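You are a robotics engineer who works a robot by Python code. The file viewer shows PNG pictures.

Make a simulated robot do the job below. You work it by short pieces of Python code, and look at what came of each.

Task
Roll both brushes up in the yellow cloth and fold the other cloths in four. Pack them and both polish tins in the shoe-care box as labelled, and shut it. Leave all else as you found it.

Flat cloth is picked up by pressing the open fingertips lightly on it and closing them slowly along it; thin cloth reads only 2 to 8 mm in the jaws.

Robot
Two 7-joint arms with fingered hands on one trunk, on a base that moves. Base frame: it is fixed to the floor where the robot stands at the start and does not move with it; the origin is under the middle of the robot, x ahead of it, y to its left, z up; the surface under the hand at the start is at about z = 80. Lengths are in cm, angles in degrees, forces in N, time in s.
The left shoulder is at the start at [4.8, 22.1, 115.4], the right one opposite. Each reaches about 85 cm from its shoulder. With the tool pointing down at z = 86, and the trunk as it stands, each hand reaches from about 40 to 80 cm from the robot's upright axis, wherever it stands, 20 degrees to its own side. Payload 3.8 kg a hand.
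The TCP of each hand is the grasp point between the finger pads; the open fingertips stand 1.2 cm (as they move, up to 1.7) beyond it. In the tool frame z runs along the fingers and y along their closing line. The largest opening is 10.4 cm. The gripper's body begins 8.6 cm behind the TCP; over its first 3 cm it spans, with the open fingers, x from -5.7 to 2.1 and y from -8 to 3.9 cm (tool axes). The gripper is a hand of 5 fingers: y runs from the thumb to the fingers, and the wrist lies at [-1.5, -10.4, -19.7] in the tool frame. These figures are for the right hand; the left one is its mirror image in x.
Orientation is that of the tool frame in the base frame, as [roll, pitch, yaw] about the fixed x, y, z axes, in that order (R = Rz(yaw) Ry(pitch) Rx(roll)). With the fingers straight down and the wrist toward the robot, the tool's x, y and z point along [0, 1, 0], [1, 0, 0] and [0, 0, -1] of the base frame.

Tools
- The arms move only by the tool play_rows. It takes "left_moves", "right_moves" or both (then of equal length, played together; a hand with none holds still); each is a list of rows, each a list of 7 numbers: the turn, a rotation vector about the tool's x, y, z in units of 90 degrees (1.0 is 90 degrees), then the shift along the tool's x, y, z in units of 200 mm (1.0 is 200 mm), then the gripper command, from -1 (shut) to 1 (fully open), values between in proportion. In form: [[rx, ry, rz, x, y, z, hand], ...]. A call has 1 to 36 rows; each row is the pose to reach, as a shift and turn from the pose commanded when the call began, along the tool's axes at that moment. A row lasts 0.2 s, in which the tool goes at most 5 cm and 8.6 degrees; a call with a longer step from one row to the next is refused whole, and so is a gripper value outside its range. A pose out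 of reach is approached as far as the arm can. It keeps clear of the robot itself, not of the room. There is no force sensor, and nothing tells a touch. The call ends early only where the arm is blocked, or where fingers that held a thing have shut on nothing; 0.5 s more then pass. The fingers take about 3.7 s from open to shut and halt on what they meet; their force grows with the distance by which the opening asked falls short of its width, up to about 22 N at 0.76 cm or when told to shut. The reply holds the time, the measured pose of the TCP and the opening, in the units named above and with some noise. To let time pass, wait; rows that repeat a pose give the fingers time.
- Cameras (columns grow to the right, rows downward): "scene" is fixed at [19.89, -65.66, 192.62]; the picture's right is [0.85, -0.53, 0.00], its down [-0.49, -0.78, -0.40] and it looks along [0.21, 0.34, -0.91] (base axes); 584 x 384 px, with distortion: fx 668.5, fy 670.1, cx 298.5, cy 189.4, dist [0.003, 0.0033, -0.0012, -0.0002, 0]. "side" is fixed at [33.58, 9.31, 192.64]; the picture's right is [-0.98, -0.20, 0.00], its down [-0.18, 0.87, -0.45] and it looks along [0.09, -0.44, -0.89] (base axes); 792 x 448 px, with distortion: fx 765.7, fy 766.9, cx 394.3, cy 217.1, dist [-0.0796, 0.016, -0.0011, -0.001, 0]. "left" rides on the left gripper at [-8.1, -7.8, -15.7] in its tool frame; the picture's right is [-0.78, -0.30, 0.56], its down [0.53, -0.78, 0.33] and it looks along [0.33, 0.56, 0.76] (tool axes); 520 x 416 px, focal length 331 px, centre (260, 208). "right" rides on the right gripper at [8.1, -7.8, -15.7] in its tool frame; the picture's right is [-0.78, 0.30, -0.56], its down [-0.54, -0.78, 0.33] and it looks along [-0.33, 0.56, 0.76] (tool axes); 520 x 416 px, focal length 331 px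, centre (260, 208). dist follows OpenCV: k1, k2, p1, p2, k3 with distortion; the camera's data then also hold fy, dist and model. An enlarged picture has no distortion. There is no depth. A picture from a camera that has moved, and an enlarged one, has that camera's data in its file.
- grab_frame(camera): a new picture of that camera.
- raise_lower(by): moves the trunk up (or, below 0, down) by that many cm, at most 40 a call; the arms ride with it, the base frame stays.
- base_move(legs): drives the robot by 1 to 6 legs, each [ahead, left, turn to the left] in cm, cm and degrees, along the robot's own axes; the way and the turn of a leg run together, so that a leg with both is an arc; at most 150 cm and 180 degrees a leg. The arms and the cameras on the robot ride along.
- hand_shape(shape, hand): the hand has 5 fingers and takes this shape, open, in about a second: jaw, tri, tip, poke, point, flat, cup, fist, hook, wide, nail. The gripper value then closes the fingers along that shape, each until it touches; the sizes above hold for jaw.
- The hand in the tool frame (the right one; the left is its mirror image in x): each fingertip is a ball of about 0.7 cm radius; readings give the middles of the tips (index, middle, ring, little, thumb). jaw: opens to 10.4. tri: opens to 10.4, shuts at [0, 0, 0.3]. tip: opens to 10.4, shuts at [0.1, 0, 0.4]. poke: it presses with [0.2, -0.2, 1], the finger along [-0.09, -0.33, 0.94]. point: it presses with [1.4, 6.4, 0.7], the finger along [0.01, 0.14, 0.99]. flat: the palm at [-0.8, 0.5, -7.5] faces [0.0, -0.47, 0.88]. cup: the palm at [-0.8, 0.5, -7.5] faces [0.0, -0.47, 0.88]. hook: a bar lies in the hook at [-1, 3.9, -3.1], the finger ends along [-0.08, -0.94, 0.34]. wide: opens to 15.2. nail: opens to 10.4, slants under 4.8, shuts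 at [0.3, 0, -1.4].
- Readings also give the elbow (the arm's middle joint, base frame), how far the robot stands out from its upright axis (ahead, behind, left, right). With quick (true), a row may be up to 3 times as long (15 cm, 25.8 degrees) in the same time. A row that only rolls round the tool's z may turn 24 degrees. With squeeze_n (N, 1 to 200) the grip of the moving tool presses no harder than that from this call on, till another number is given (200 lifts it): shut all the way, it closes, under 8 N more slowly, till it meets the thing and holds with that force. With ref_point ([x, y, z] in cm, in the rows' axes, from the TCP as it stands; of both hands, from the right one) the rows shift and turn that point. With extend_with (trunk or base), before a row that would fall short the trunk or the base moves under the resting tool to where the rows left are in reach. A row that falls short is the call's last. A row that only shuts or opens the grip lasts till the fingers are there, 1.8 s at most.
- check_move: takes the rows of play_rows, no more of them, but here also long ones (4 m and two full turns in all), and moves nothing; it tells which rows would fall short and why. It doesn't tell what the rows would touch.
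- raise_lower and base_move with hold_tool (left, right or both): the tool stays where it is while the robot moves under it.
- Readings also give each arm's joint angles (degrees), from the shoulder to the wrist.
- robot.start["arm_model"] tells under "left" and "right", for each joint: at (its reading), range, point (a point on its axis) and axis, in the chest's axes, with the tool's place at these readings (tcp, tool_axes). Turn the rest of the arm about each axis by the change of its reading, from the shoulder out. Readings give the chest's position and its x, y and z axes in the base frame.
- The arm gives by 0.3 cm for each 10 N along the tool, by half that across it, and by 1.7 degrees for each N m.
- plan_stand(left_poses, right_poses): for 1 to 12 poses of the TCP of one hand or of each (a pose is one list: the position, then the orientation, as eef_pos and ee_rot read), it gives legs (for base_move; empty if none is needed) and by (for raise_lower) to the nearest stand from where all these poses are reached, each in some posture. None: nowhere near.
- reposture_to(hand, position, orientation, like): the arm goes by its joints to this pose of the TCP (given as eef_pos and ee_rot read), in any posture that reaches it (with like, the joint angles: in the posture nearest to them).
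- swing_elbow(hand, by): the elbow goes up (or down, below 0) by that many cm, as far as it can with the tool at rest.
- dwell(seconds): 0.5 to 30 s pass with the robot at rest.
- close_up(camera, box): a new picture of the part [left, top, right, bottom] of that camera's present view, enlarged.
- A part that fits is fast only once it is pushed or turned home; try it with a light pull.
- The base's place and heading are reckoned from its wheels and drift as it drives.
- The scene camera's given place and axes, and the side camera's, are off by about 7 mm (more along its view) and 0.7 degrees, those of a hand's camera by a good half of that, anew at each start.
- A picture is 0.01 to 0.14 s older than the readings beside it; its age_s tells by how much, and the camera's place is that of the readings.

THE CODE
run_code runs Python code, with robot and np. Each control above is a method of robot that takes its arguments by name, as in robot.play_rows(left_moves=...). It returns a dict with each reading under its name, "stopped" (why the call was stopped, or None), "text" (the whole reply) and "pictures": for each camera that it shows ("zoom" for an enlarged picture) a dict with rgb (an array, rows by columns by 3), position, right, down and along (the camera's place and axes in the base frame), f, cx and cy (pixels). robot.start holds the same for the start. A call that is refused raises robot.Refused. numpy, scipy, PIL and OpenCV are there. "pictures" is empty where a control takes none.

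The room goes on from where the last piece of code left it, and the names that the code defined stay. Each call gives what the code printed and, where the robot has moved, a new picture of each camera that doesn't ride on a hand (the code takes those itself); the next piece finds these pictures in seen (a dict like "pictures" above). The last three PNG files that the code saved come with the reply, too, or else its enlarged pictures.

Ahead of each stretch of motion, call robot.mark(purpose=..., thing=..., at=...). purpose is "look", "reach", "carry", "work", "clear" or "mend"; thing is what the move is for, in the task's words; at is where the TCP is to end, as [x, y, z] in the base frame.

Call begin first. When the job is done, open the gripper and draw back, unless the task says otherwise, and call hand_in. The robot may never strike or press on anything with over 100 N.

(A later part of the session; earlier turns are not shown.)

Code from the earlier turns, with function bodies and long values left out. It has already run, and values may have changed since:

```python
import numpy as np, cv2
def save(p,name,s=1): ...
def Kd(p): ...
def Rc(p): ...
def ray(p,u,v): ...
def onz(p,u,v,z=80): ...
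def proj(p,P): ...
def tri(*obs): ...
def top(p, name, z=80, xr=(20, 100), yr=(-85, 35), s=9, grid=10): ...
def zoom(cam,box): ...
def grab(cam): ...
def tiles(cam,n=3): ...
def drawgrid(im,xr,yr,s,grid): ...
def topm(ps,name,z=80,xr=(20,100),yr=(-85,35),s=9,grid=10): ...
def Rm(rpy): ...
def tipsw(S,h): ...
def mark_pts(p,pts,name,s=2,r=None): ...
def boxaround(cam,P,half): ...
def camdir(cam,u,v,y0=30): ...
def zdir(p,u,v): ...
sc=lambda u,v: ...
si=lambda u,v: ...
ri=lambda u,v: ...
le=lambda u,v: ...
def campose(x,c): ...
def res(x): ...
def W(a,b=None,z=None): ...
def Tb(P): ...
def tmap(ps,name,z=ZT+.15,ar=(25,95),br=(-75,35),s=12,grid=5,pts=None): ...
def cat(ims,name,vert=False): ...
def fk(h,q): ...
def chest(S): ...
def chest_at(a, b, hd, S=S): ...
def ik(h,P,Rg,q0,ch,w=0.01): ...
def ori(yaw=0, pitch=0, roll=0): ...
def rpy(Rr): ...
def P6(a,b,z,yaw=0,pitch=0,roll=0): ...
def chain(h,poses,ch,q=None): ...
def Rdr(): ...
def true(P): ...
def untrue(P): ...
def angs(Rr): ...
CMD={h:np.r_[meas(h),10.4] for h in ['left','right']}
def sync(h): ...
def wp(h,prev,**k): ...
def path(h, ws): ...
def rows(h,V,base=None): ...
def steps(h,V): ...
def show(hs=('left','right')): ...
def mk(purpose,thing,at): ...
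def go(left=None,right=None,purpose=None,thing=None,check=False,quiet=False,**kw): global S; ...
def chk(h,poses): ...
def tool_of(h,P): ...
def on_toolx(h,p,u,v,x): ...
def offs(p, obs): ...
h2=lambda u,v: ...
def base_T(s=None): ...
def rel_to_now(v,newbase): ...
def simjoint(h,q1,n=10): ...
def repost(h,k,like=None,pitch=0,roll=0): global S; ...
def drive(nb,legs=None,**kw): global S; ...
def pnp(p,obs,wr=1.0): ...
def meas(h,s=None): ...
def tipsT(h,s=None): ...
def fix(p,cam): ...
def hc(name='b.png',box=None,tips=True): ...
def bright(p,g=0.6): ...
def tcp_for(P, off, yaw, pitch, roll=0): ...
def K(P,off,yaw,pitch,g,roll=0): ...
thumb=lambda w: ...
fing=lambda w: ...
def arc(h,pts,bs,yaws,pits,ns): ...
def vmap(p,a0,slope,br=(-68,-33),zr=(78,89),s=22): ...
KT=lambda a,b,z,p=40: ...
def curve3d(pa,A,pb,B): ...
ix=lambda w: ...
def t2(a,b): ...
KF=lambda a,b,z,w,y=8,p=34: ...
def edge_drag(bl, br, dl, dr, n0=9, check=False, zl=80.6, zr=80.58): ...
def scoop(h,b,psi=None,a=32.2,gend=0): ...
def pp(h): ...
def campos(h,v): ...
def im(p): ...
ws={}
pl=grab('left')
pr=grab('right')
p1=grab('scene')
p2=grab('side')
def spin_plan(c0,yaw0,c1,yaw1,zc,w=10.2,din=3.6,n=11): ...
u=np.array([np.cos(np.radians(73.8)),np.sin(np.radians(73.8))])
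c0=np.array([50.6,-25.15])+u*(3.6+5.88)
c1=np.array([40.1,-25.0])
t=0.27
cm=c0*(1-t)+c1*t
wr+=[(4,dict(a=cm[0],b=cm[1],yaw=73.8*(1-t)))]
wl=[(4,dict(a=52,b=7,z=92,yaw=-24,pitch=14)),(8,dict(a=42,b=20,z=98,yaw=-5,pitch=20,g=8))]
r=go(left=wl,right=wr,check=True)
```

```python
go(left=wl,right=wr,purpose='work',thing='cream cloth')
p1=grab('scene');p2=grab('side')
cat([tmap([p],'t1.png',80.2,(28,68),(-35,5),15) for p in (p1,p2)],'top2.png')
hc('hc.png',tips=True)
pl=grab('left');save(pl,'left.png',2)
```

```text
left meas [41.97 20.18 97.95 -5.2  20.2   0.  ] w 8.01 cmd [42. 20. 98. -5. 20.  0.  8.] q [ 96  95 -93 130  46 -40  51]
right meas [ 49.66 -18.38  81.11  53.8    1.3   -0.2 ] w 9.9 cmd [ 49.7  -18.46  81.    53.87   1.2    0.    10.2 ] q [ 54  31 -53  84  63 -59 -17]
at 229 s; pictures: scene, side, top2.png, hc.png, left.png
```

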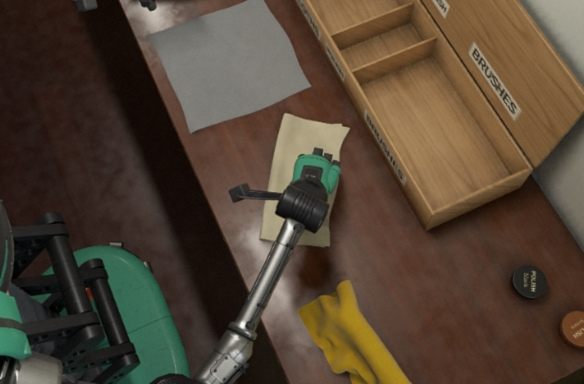

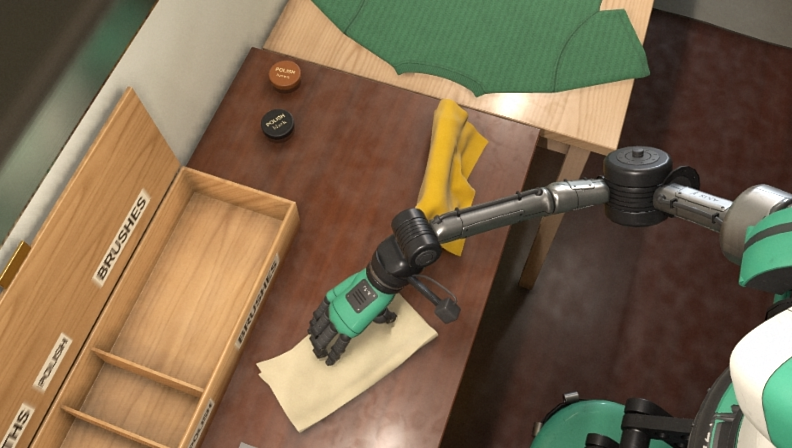

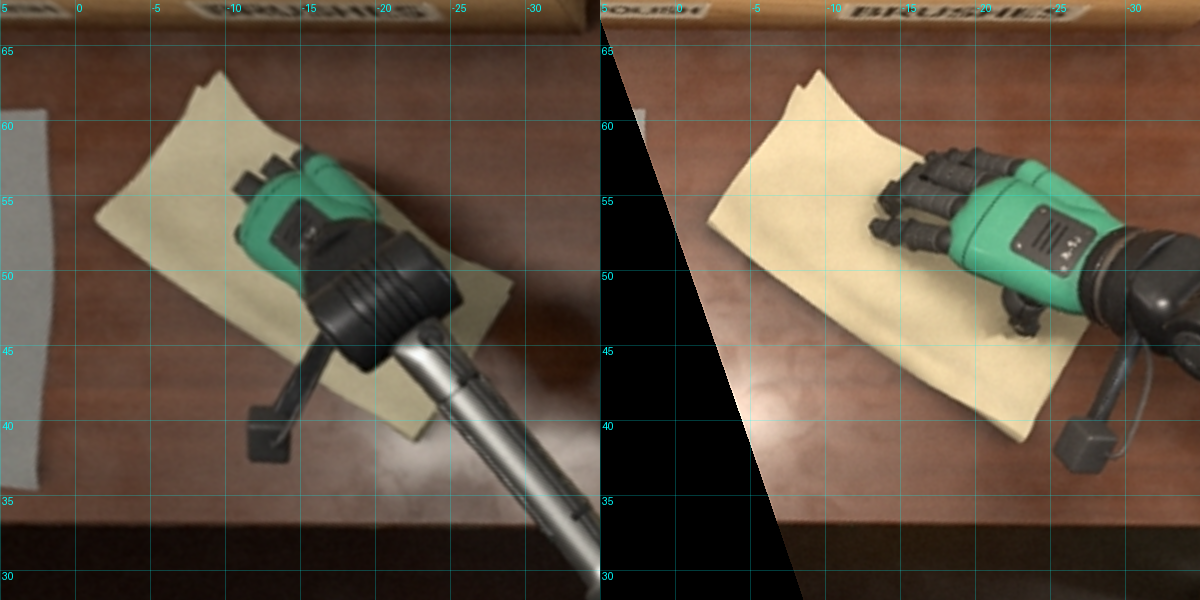

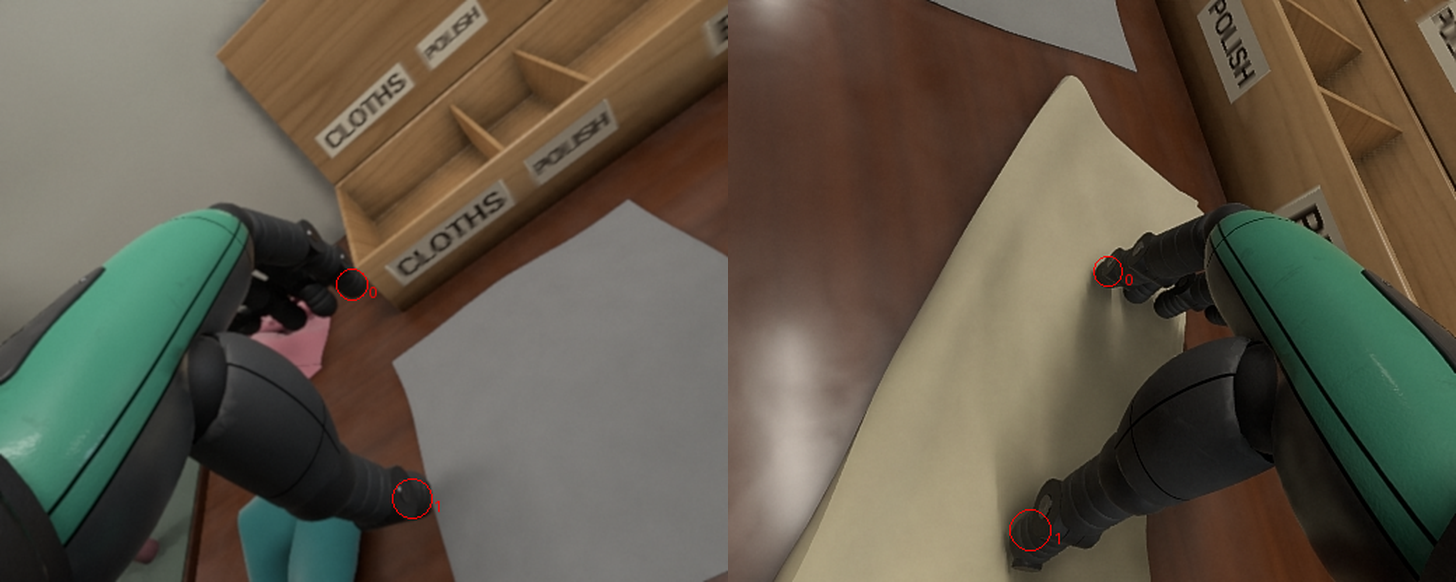

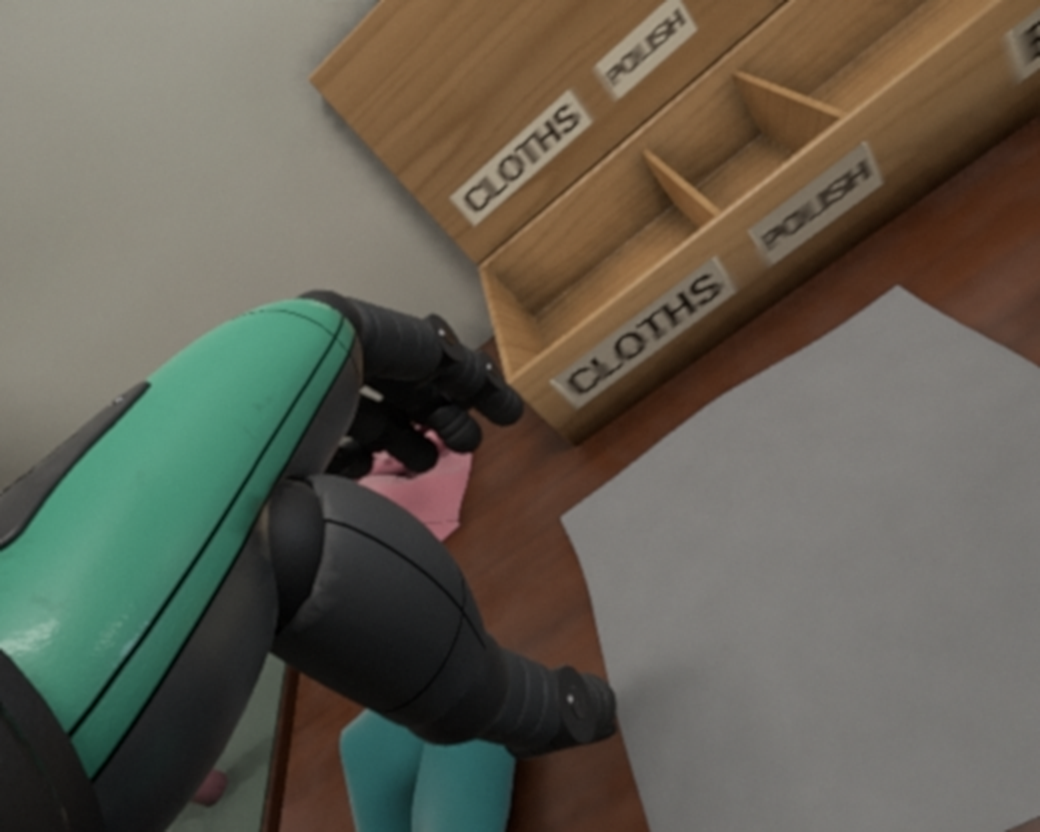

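```python
wr=[(10,dict(a=40.0,b=-25.0,yaw=0))]
wl=[(10,dict(a=44,b=42,z=103,yaw=28,pitch=15,g=8))]
r=go(left=wl,right=wr,check=True)
if 'every row' in r['text']:
    go(left=wl,right=wr,purpose='work',thing='cream cloth')
    p1=grab('scene');p2=grab('side')
    cat([tmap([p],'t1.png',80.2,(25,65),(-42,-5),15) for p in (p1,p2)],'top2.png')
    hc('hc.png',tips=True)
    pl=grab('left');save(pl,'left.png',2)
```

```text
10 {'left': (np.float64(2.81), np.float64(4.14)), 'right': (np.float64(1.45), np.float64(6.68))} every row is in reach
left fingertips at the last pose, as now bent (base frame): [[53.7, 36.4, 103.6], [52.9, 38.0, 103.6], [52.4, 39.5, 104.0], [51.6, 40.8, 105.5], [44.8, 33.7, 101.2]]
right fingertips at the last pose, as now bent (base frame): [[41.7, -30.8, 80.4], [41.7, -32.5, 80.4], [41.5, -34.2, 80.7], [41.1, -35.7, 82.7], [30.3, -29.9, 80.3]]
left meas [ 43.97  42.24 102.9   27.95  15.    -0.21] w 8.04 cmd [ 44.  42. 103.  28.  15.   0.   8.] q [ 96  95 -82 105  56 -57  48]
right meas [ 39.98 -24.9   81.23  -0.4    1.2    0.  ] w 9.9 cmd [ 40.  -25.   81.    0.    1.2   0.   10.2] q [ 34  43 -48 120  17 -80  56]
at 232 s; pictures: scene, side, top2.png, hc.png, left.png
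```

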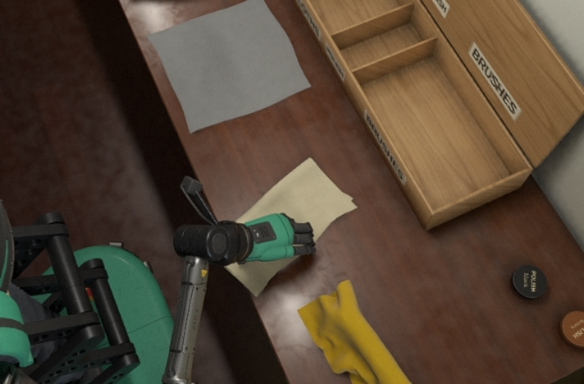

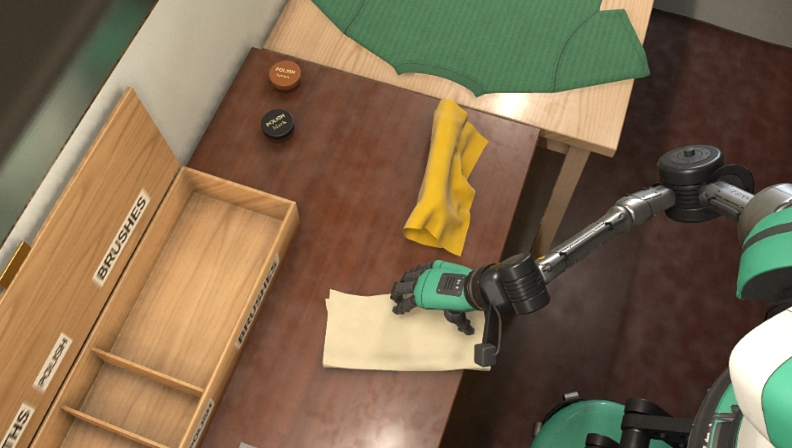

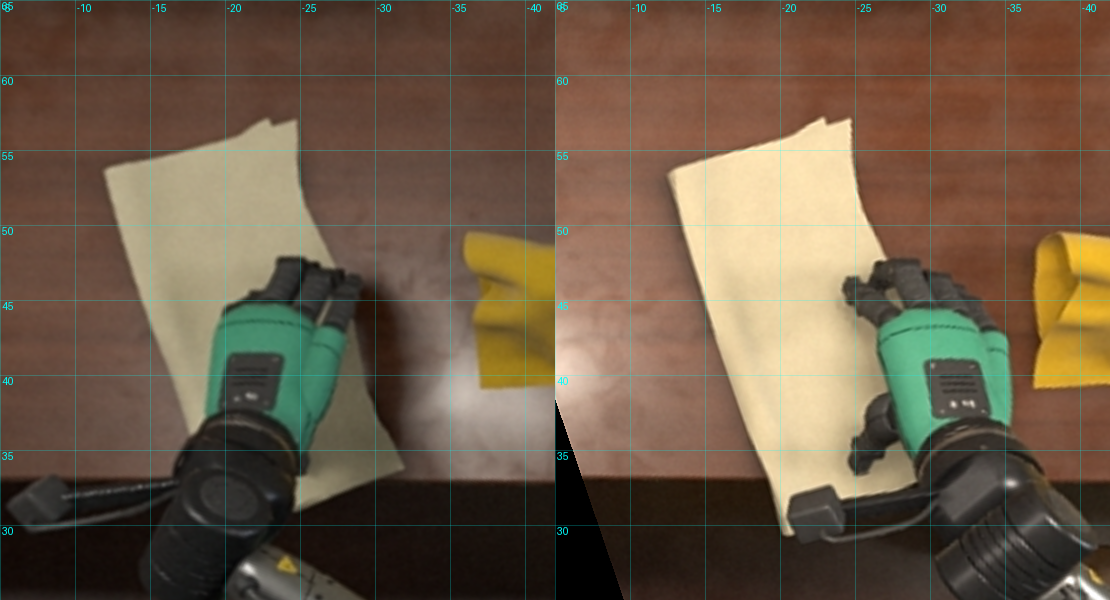

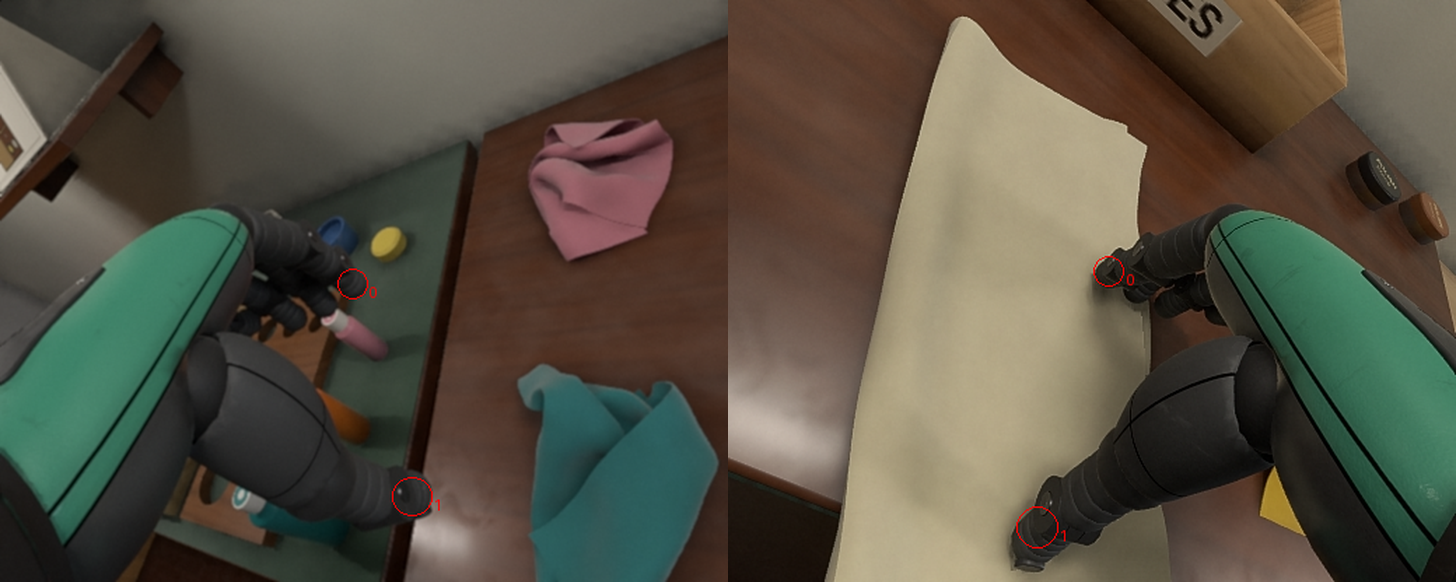

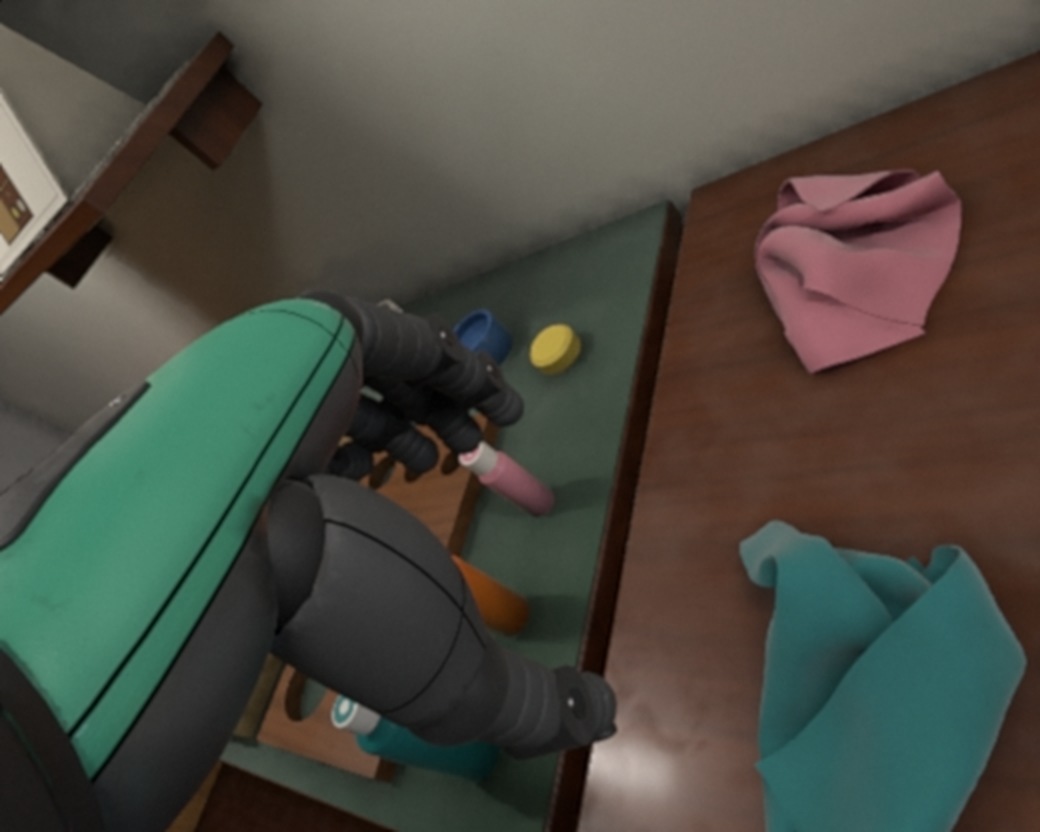

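```python
PL_look=pl
tmap([pl],'look.png',80.5,(30,92),(20,70),14)
wr=[(1,K((34.1,-25,80.6),thumb(10.2),0,-0.6,10.2)),(4,K((33.6,-25,80.6),thumb(10.2),-17,-0.6,10.2))]
print(CMD['right'],wr, tipsT('right'))
r=go(right=wr,check=True)
```

```text
[ 40.  -25.   81.    0.    1.2   0.   10.2] [(1, {'a': np.float64(39.98281913110409), 'b': np.float64(-25.0), 'z': np.float64(80.83840946020612), 'yaw': 0, 'pitch': -0.6, 'roll': 0, 'g': 10.2}), (4, {'a': np.float64(39.22576791354517), 'b': np.float64(-26.71996985793643), 'z': np.float64(80.83840946020612), 'yaw': -17, 'pitch': -0.6, 'roll': 0, 'g': 10.2})] [[ 45.62104492 -24.39049656  80.89800452]
 [ 45.83737558 -26.0720478   80.99280153]
 [ 45.8099952  -27.72189686  81.2725307 ]
 [ 45.50783998 -29.28982564  83.23686304]
 [ 34.2139798  -24.91087355  80.92920171]]
5 {'right': (np.float64(0.63), np.float64(5.76))} every row is in reach
right fingertips at the last pose, as now bent (base frame): [[40.5, -34.1, 80.0], [40.0, -35.7, 80.0], [39.3, -37.2, 80.3], [38.5, -38.5, 82.3], [29.8, -29.9, 80.3]]
at 232 s; pictures: scene, side, look.png
```

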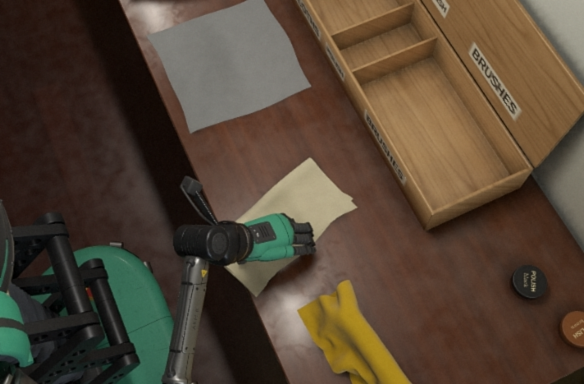

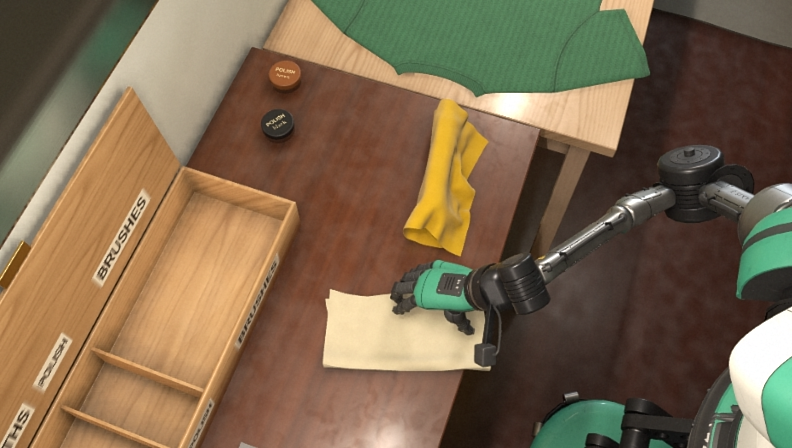

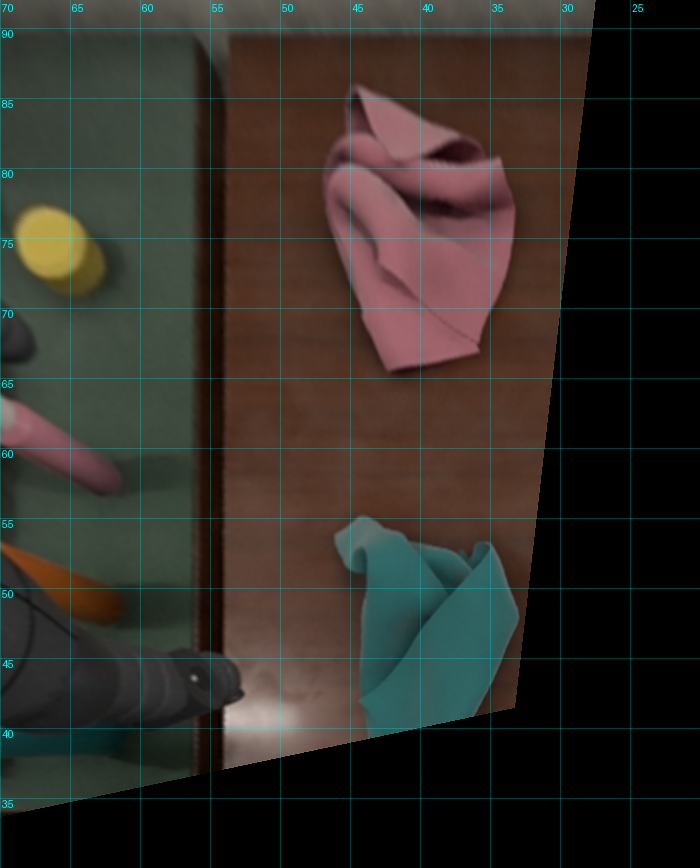

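```python
wr=[(1,K((34.1,-25,80.72),thumb(10.2),0,-0.5,10.2)),(4,K((33.65,-25,80.72),thumb(10.2),-17,-0.5,10.2))]
go(right=wr,purpose='work',thing='cream cloth')
p1=grab('scene');p2=grab('side')
cat([tmap([p],'t1.png',80.2,(25,65),(-42,-5),15) for p in (p1,p2)],'top2.png')
pr=grab('right');save(pr,'right.png',1.5)
```

```text
right meas [ 39.31 -26.58  81.24 -17.1    0.2    0.2 ] w 10.29 cmd [ 39.28 -26.72  80.97 -17.    -0.5    0.    10.2 ] q [ 32  39 -46 120  11 -91  68]
at 233 s; pictures: scene, side, t1.png, top2.png, right.png
```

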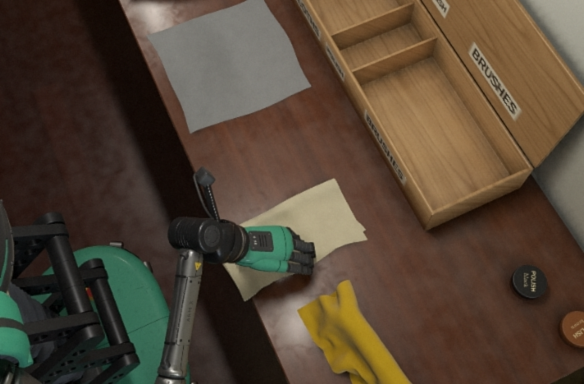

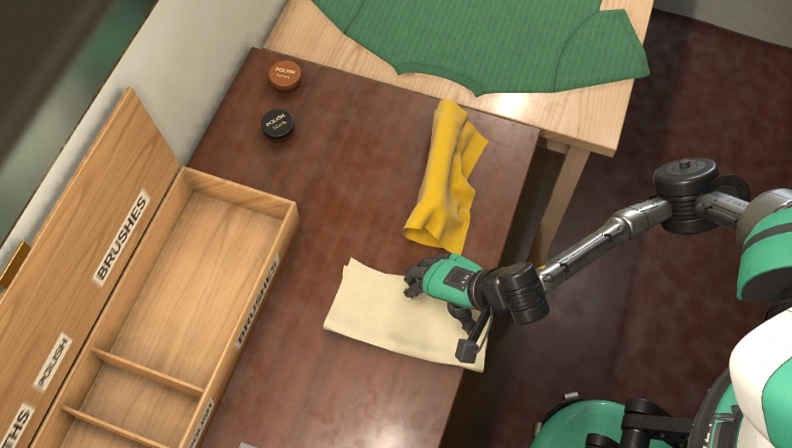

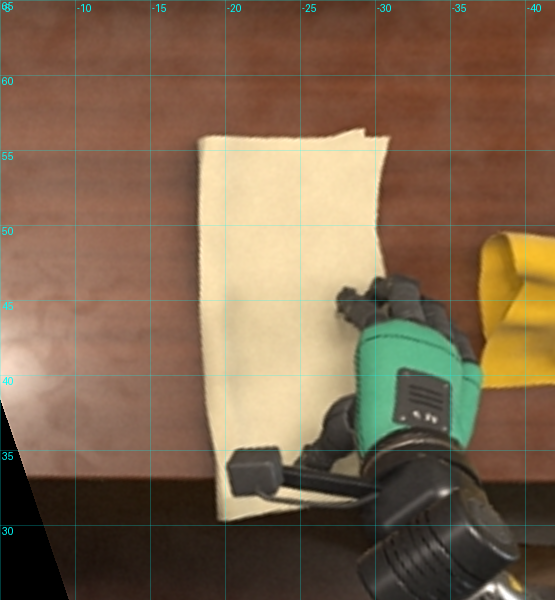

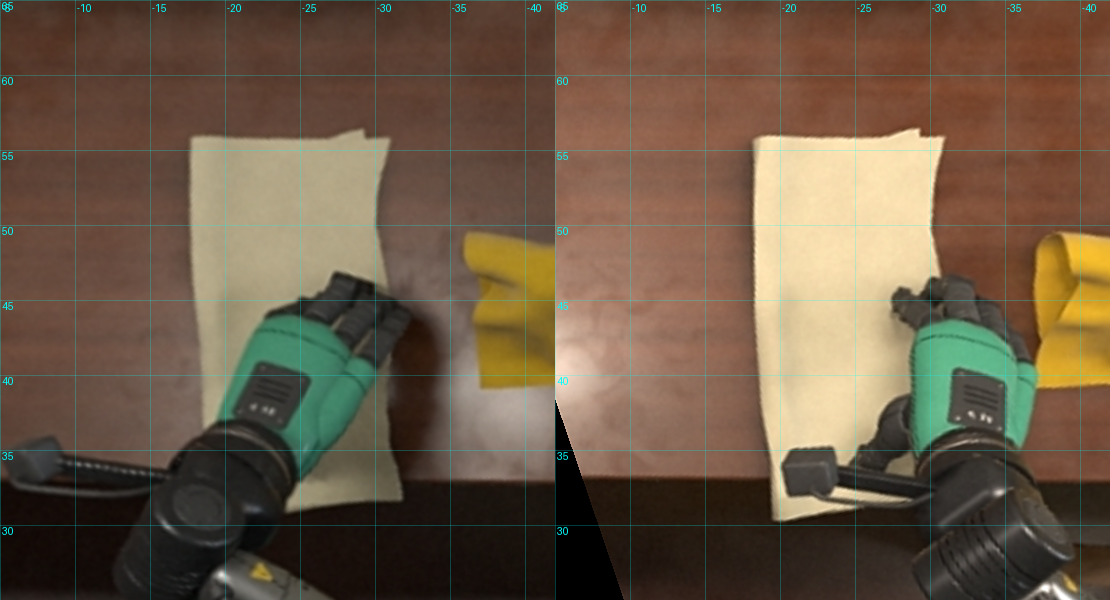

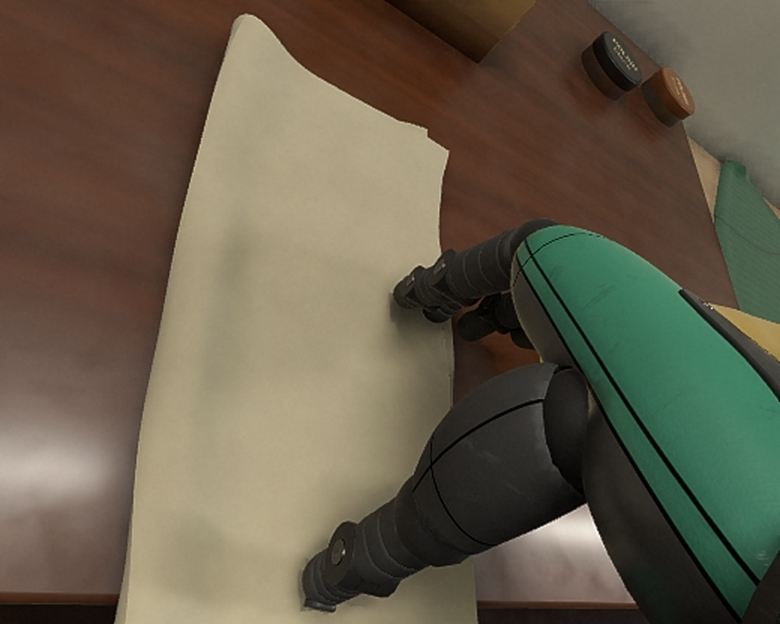

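```python
def tipinfo(h,V):
    return [[float(x) for x in np.r_[(v[:3]+Tb(ori(*v[3:6])@np.array(thumb(v[6]))))[[0,2]],(v[:3]+Tb(ori(*v[3:6])@np.array(fing(v[6]))))[[0,2]]].round(1)] for v in V]
c=CMD['right']; F=c[:3]+Tb(ori(*c[3:6])@np.array(fing(10.2))); print(F)
wr=[(2,K((F[0]-0.75,F[1],F[2]+0.03),fing(10.2),-17,-2,10.2)),(2,K((F[0]-1.5,F[1]+0.3,82.9),fing(10.2),-14,-1,10.2)),(4,K((37.5,-26,83.5),fing(9.6),-3,17,9.6)),(4,K((28.0,-25.1,74.9),thumb(8.9),6,40,8.9))]
V=path('right',wr); print(tipinfo('right',V))
r=go(right=wr,check=True)
r=go(right=wr+scoop('right',-25.1,psi=6)[1:],check=True)
```

```text
[ 44.83733818 -28.42031253  80.4979041 ]
[[33.4, 80.9, 44.5, 80.5], [32.9, 81.1, 44.1, 80.5], [32.5, 82.2, 43.8, 81.7], [32.0, 83.2, 43.3, 82.9], [30.8, 82.9, 42.2, 83.0], [29.0, 82.2, 40.3, 83.2], [27.5, 81.3, 38.5, 83.4], [26.9, 80.4, 37.5, 83.5], [27.1, 79.1, 37.1, 83.2], [27.4, 77.4, 36.7, 82.6], [27.8, 75.8, 36.3, 81.9], [28.0, 74.9, 36.0, 81.5]]
12 {'right': (np.float64(1.87), np.float64(7.52))} every row is in reach
right fingertips at the last pose, as now bent (base frame): [[32.6, -28.9, 81.4], [32.8, -30.5, 81.6], [32.4, -32.3, 81.8], [31.0, -33.7, 83.2], [23.6, -29.3, 74.2]]
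33 {'right': (np.float64(1.87), np.float64(8.14))} every row is in reach
right fingertips at the last pose, as now bent (base frame): [[33.4, -29.3, 84.5], [33.6, -30.9, 84.7], [33.3, -32.7, 84.8], [31.8, -34.2, 86.2], [24.5, -29.7, 77.2]]
at 233 s; pictures: scene, side
```

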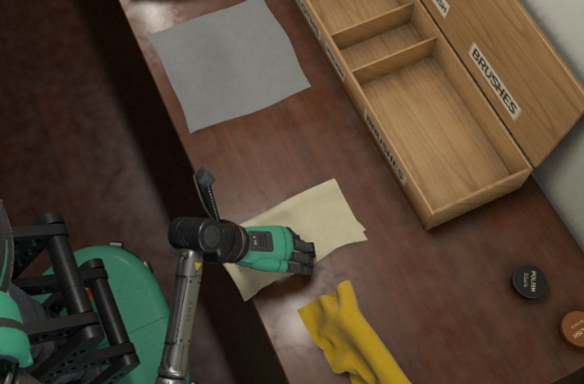

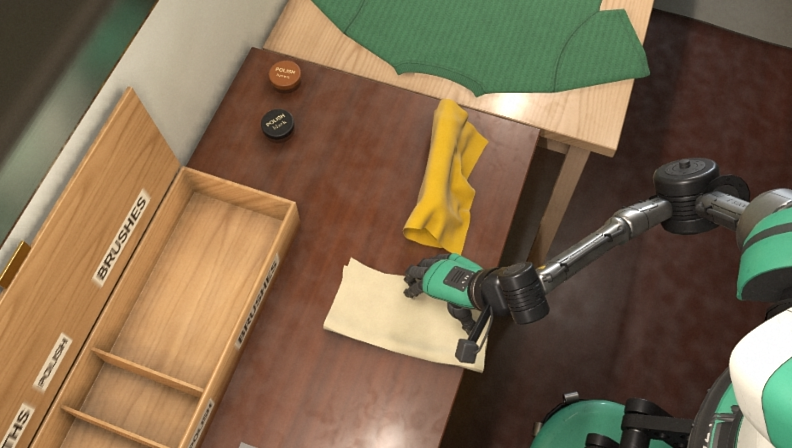

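```python
go(right=wr+scoop('right',-25.1,psi=6)[1:3],purpose='reach',thing='cream cloth')
p1=grab('scene');p2=grab('side')
cat([tmap([p],'t1.png',80.2,(25,65),(-42,-5),15) for p in (p1,p2)],'top2.png')
pr=grab('right');save(pr,'right.png',1.5)
```

```text
right meas [ 35.04 -24.7   79.47   5.78  39.9   -0.13] w 6.54 cmd [ 35.12 -24.79  79.45   6.    40.     0.     6.6 ] q [ 13  55 -61 127 -53 -58  96]
at 237 s; pictures: scene, side, t1.png, top2.png, right.png
```

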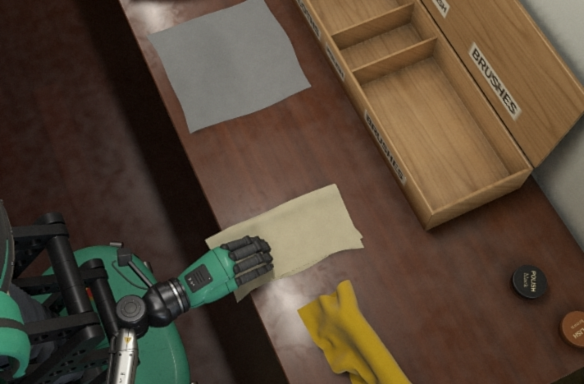

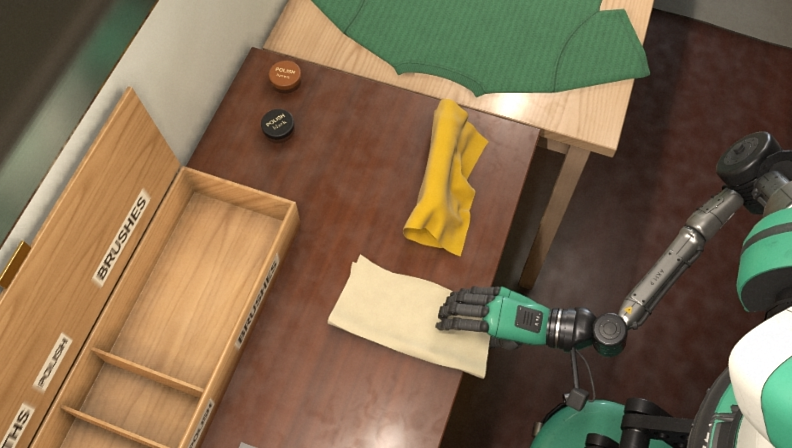

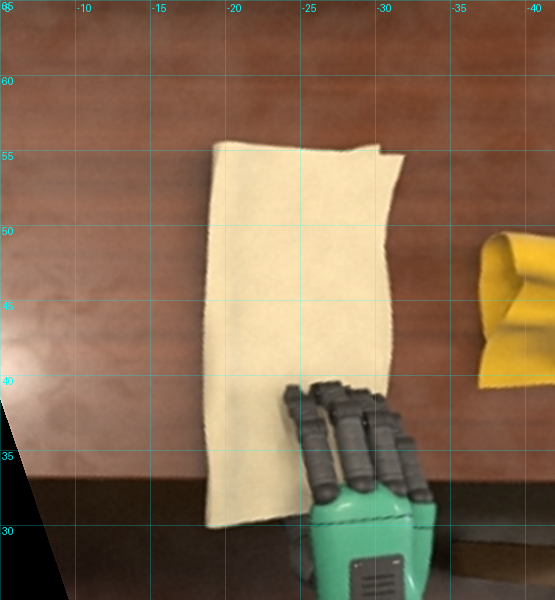

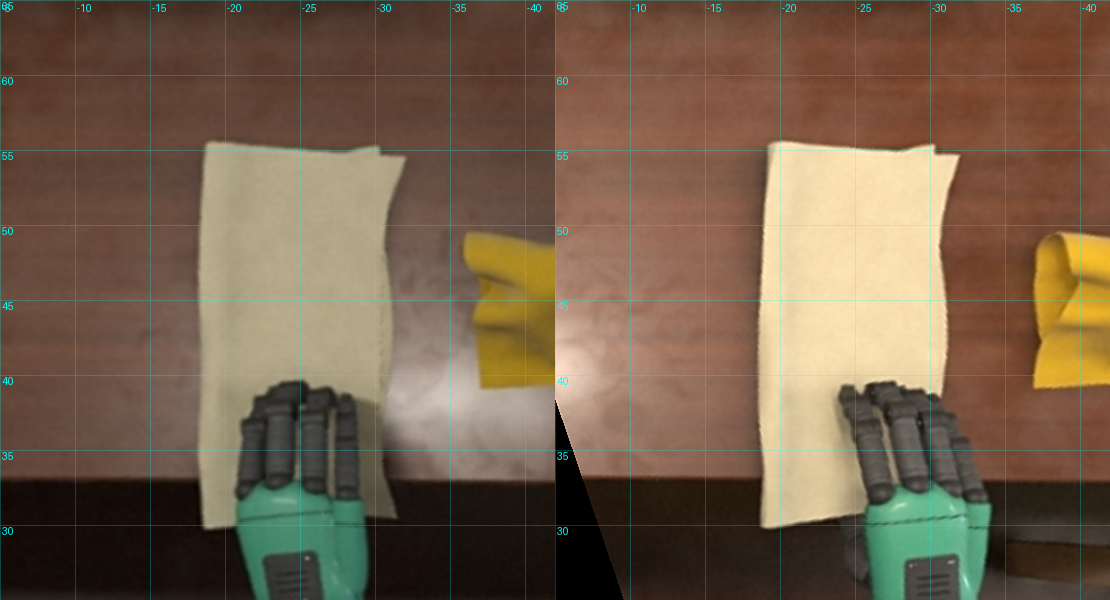

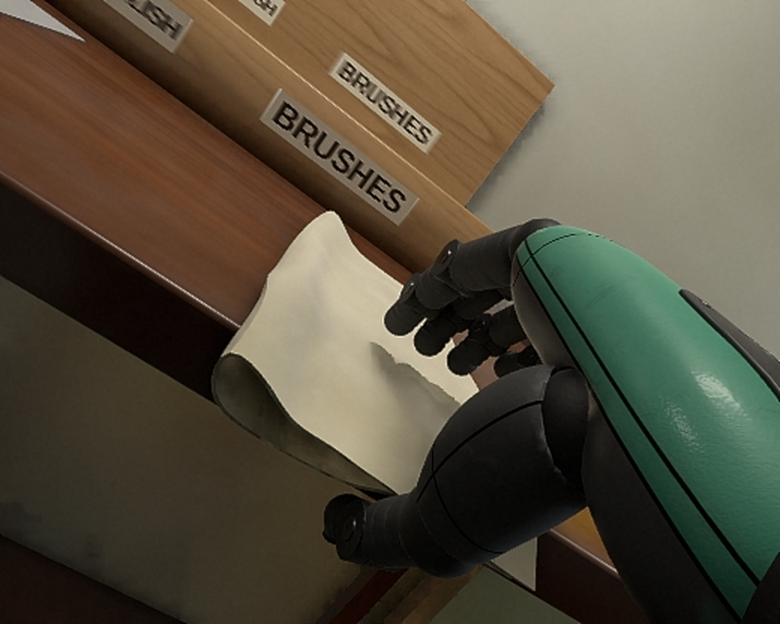

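```python
go(right=scoop('right',-25.1,psi=6)[3:],purpose='reach',thing='cream cloth',squeeze_n=15)
print(pp('right'))
pr=grab('right');save(pr,'right0.png',1.5)
p1=grab('scene');tmap([p1],'t0.png',80.2,(25,65),(-42,-5),15)
pts=[(35.8,84.9),(42.3,91.0),(47.0,86.8),(50.8,83.2)]
wr=arc('right',pts,[-25.0,-25.1,-25.2,-25.3],[5,3,2,2],[26,-2,-20,-30],[3,5,4,3])
r=go(right=wr,check=True)
```

```text
right meas [ 32.68 -24.95  81.56   5.78  39.9   -0.13] w 0.0 cmd [ 32.72 -25.05  81.53   6.    40.     0.     0.  ] q [ 10  59 -61 133 -53 -61  94]
[ 32.9  -24.92  81.29]
15 {'right': (np.float64(2.1), np.float64(5.9))} every row is in reach
right fingertips at the last pose, as now bent (base frame): [[47.2, -31.6, 82.6], [47.0, -33.4, 82.5], [46.7, -35.1, 83.2], [47.3, -36.7, 84.1], [46.1, -32.4, 83.2]]
at 241 s; pictures: scene, side, right0.png, t0.png
```

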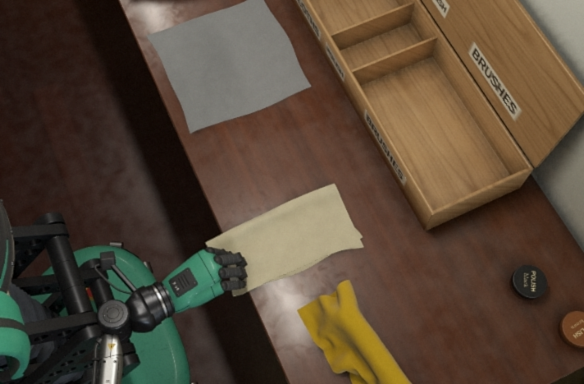

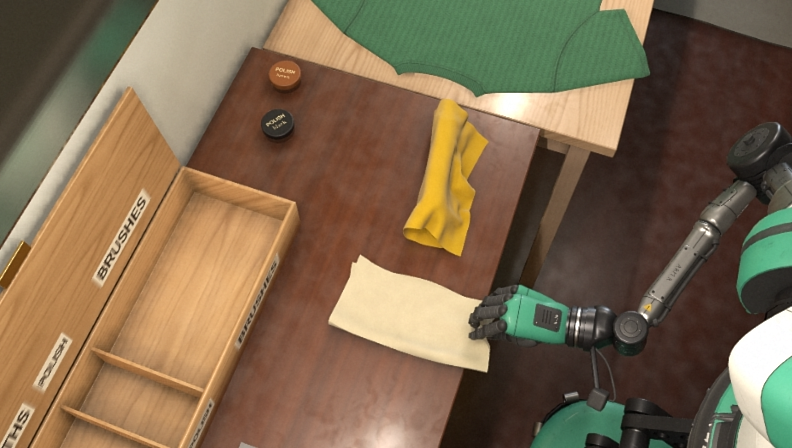

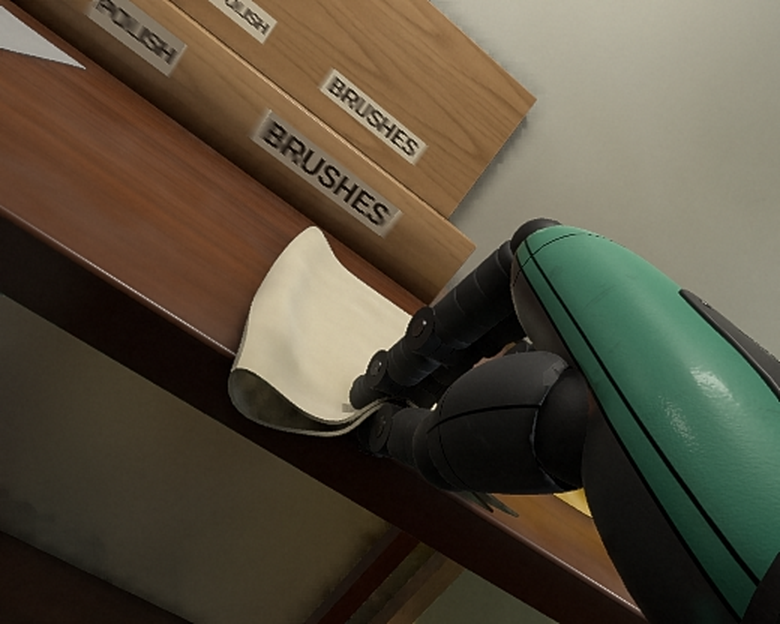

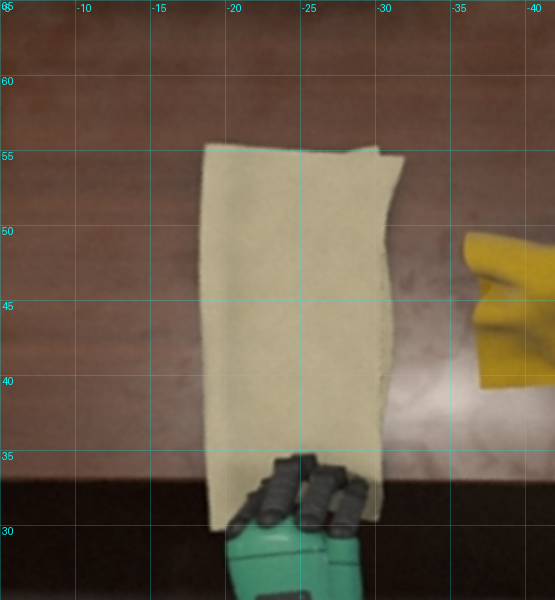

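```python
go(right=wr[:2],purpose='work',thing='cream cloth')
def look2(ar=(25,66),br=(-42,-5),s=14,z=80.2,hand='right'):
    p1=grab('scene');p2=grab('side')
    cat([tmap([p],'top2.png',z,ar,br,s) for p in (p1,p2)],'top2.png')
    if hand: 
        p=grab(hand);save(p,hand+'.png',1.5); return p1,p2,p
    return p1,p2
_=look2()
```

```text
right meas [ 42.25 -25.    91.4    3.19  -1.8   -0.2 ] w 0.0 cmd [ 42.31 -25.1   91.35   3.    -2.     0.     0.  ] q [ 50  42 -45 120  35 -91  49]
at 243 s; pictures: scene, side, top2.png, right.png
```

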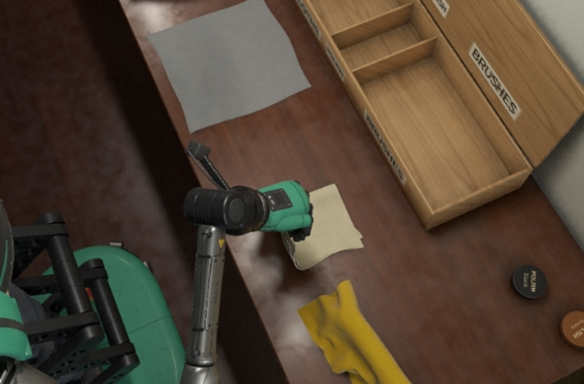

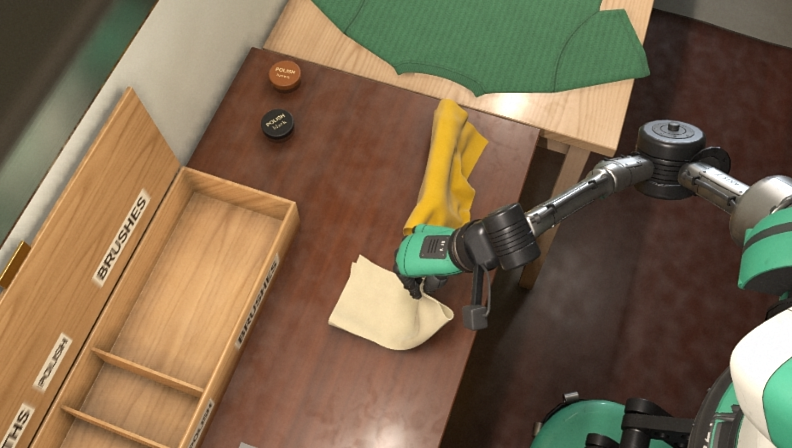

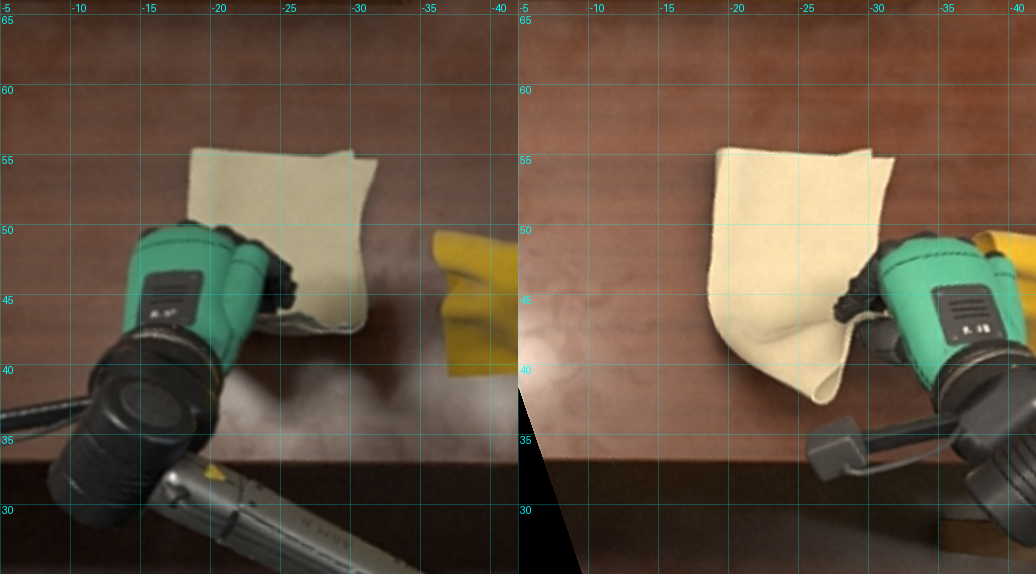

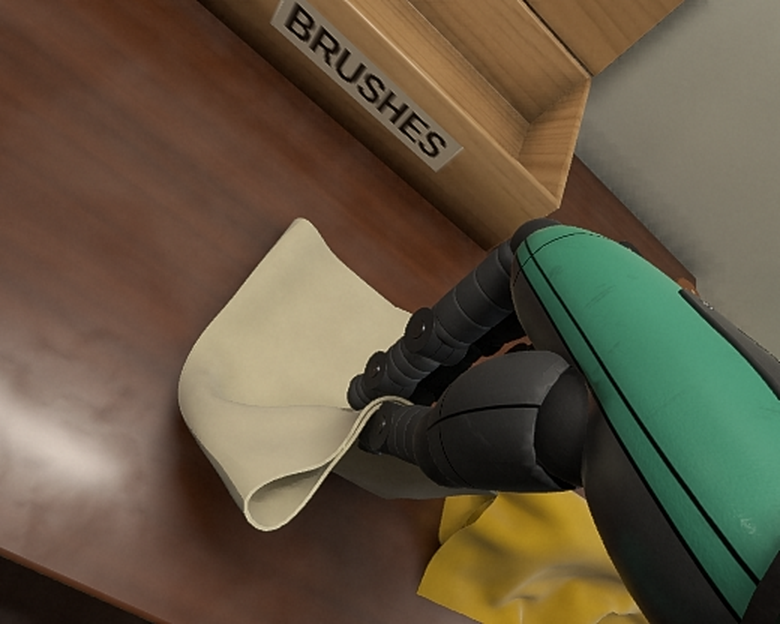

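```python
pts=[(47.0,87.0),(51.0,83.4)]
wr=arc('right',pts,[-25.0,-25.0],[-4,-10],[-20,-33],[4,4])
r=go(right=wr,check=True)
if 'every row' in r['text']:
    go(right=wr,purpose='work',thing='cream cloth'); _=look2()
```

```text
8 {'right': (np.float64(1.91), np.float64(5.89))} every row is in reach
right fingertips at the last pose, as now bent (base frame): [[47.6, -31.3, 82.8], [47.0, -33.1, 82.6], [46.4, -34.8, 83.3], [46.7, -36.5, 84.2], [46.4, -32.0, 83.4]]
right meas [ 51.17 -24.99  83.68  -9.96 -32.9   -0.12] w 0.0 cmd [ 51.19 -25.03  83.69 -10.   -33.     0.     0.  ] q [ 67  16 -48  58  45 -95  37]
at 246 s; pictures: scene, side, top2.png, right.png
```

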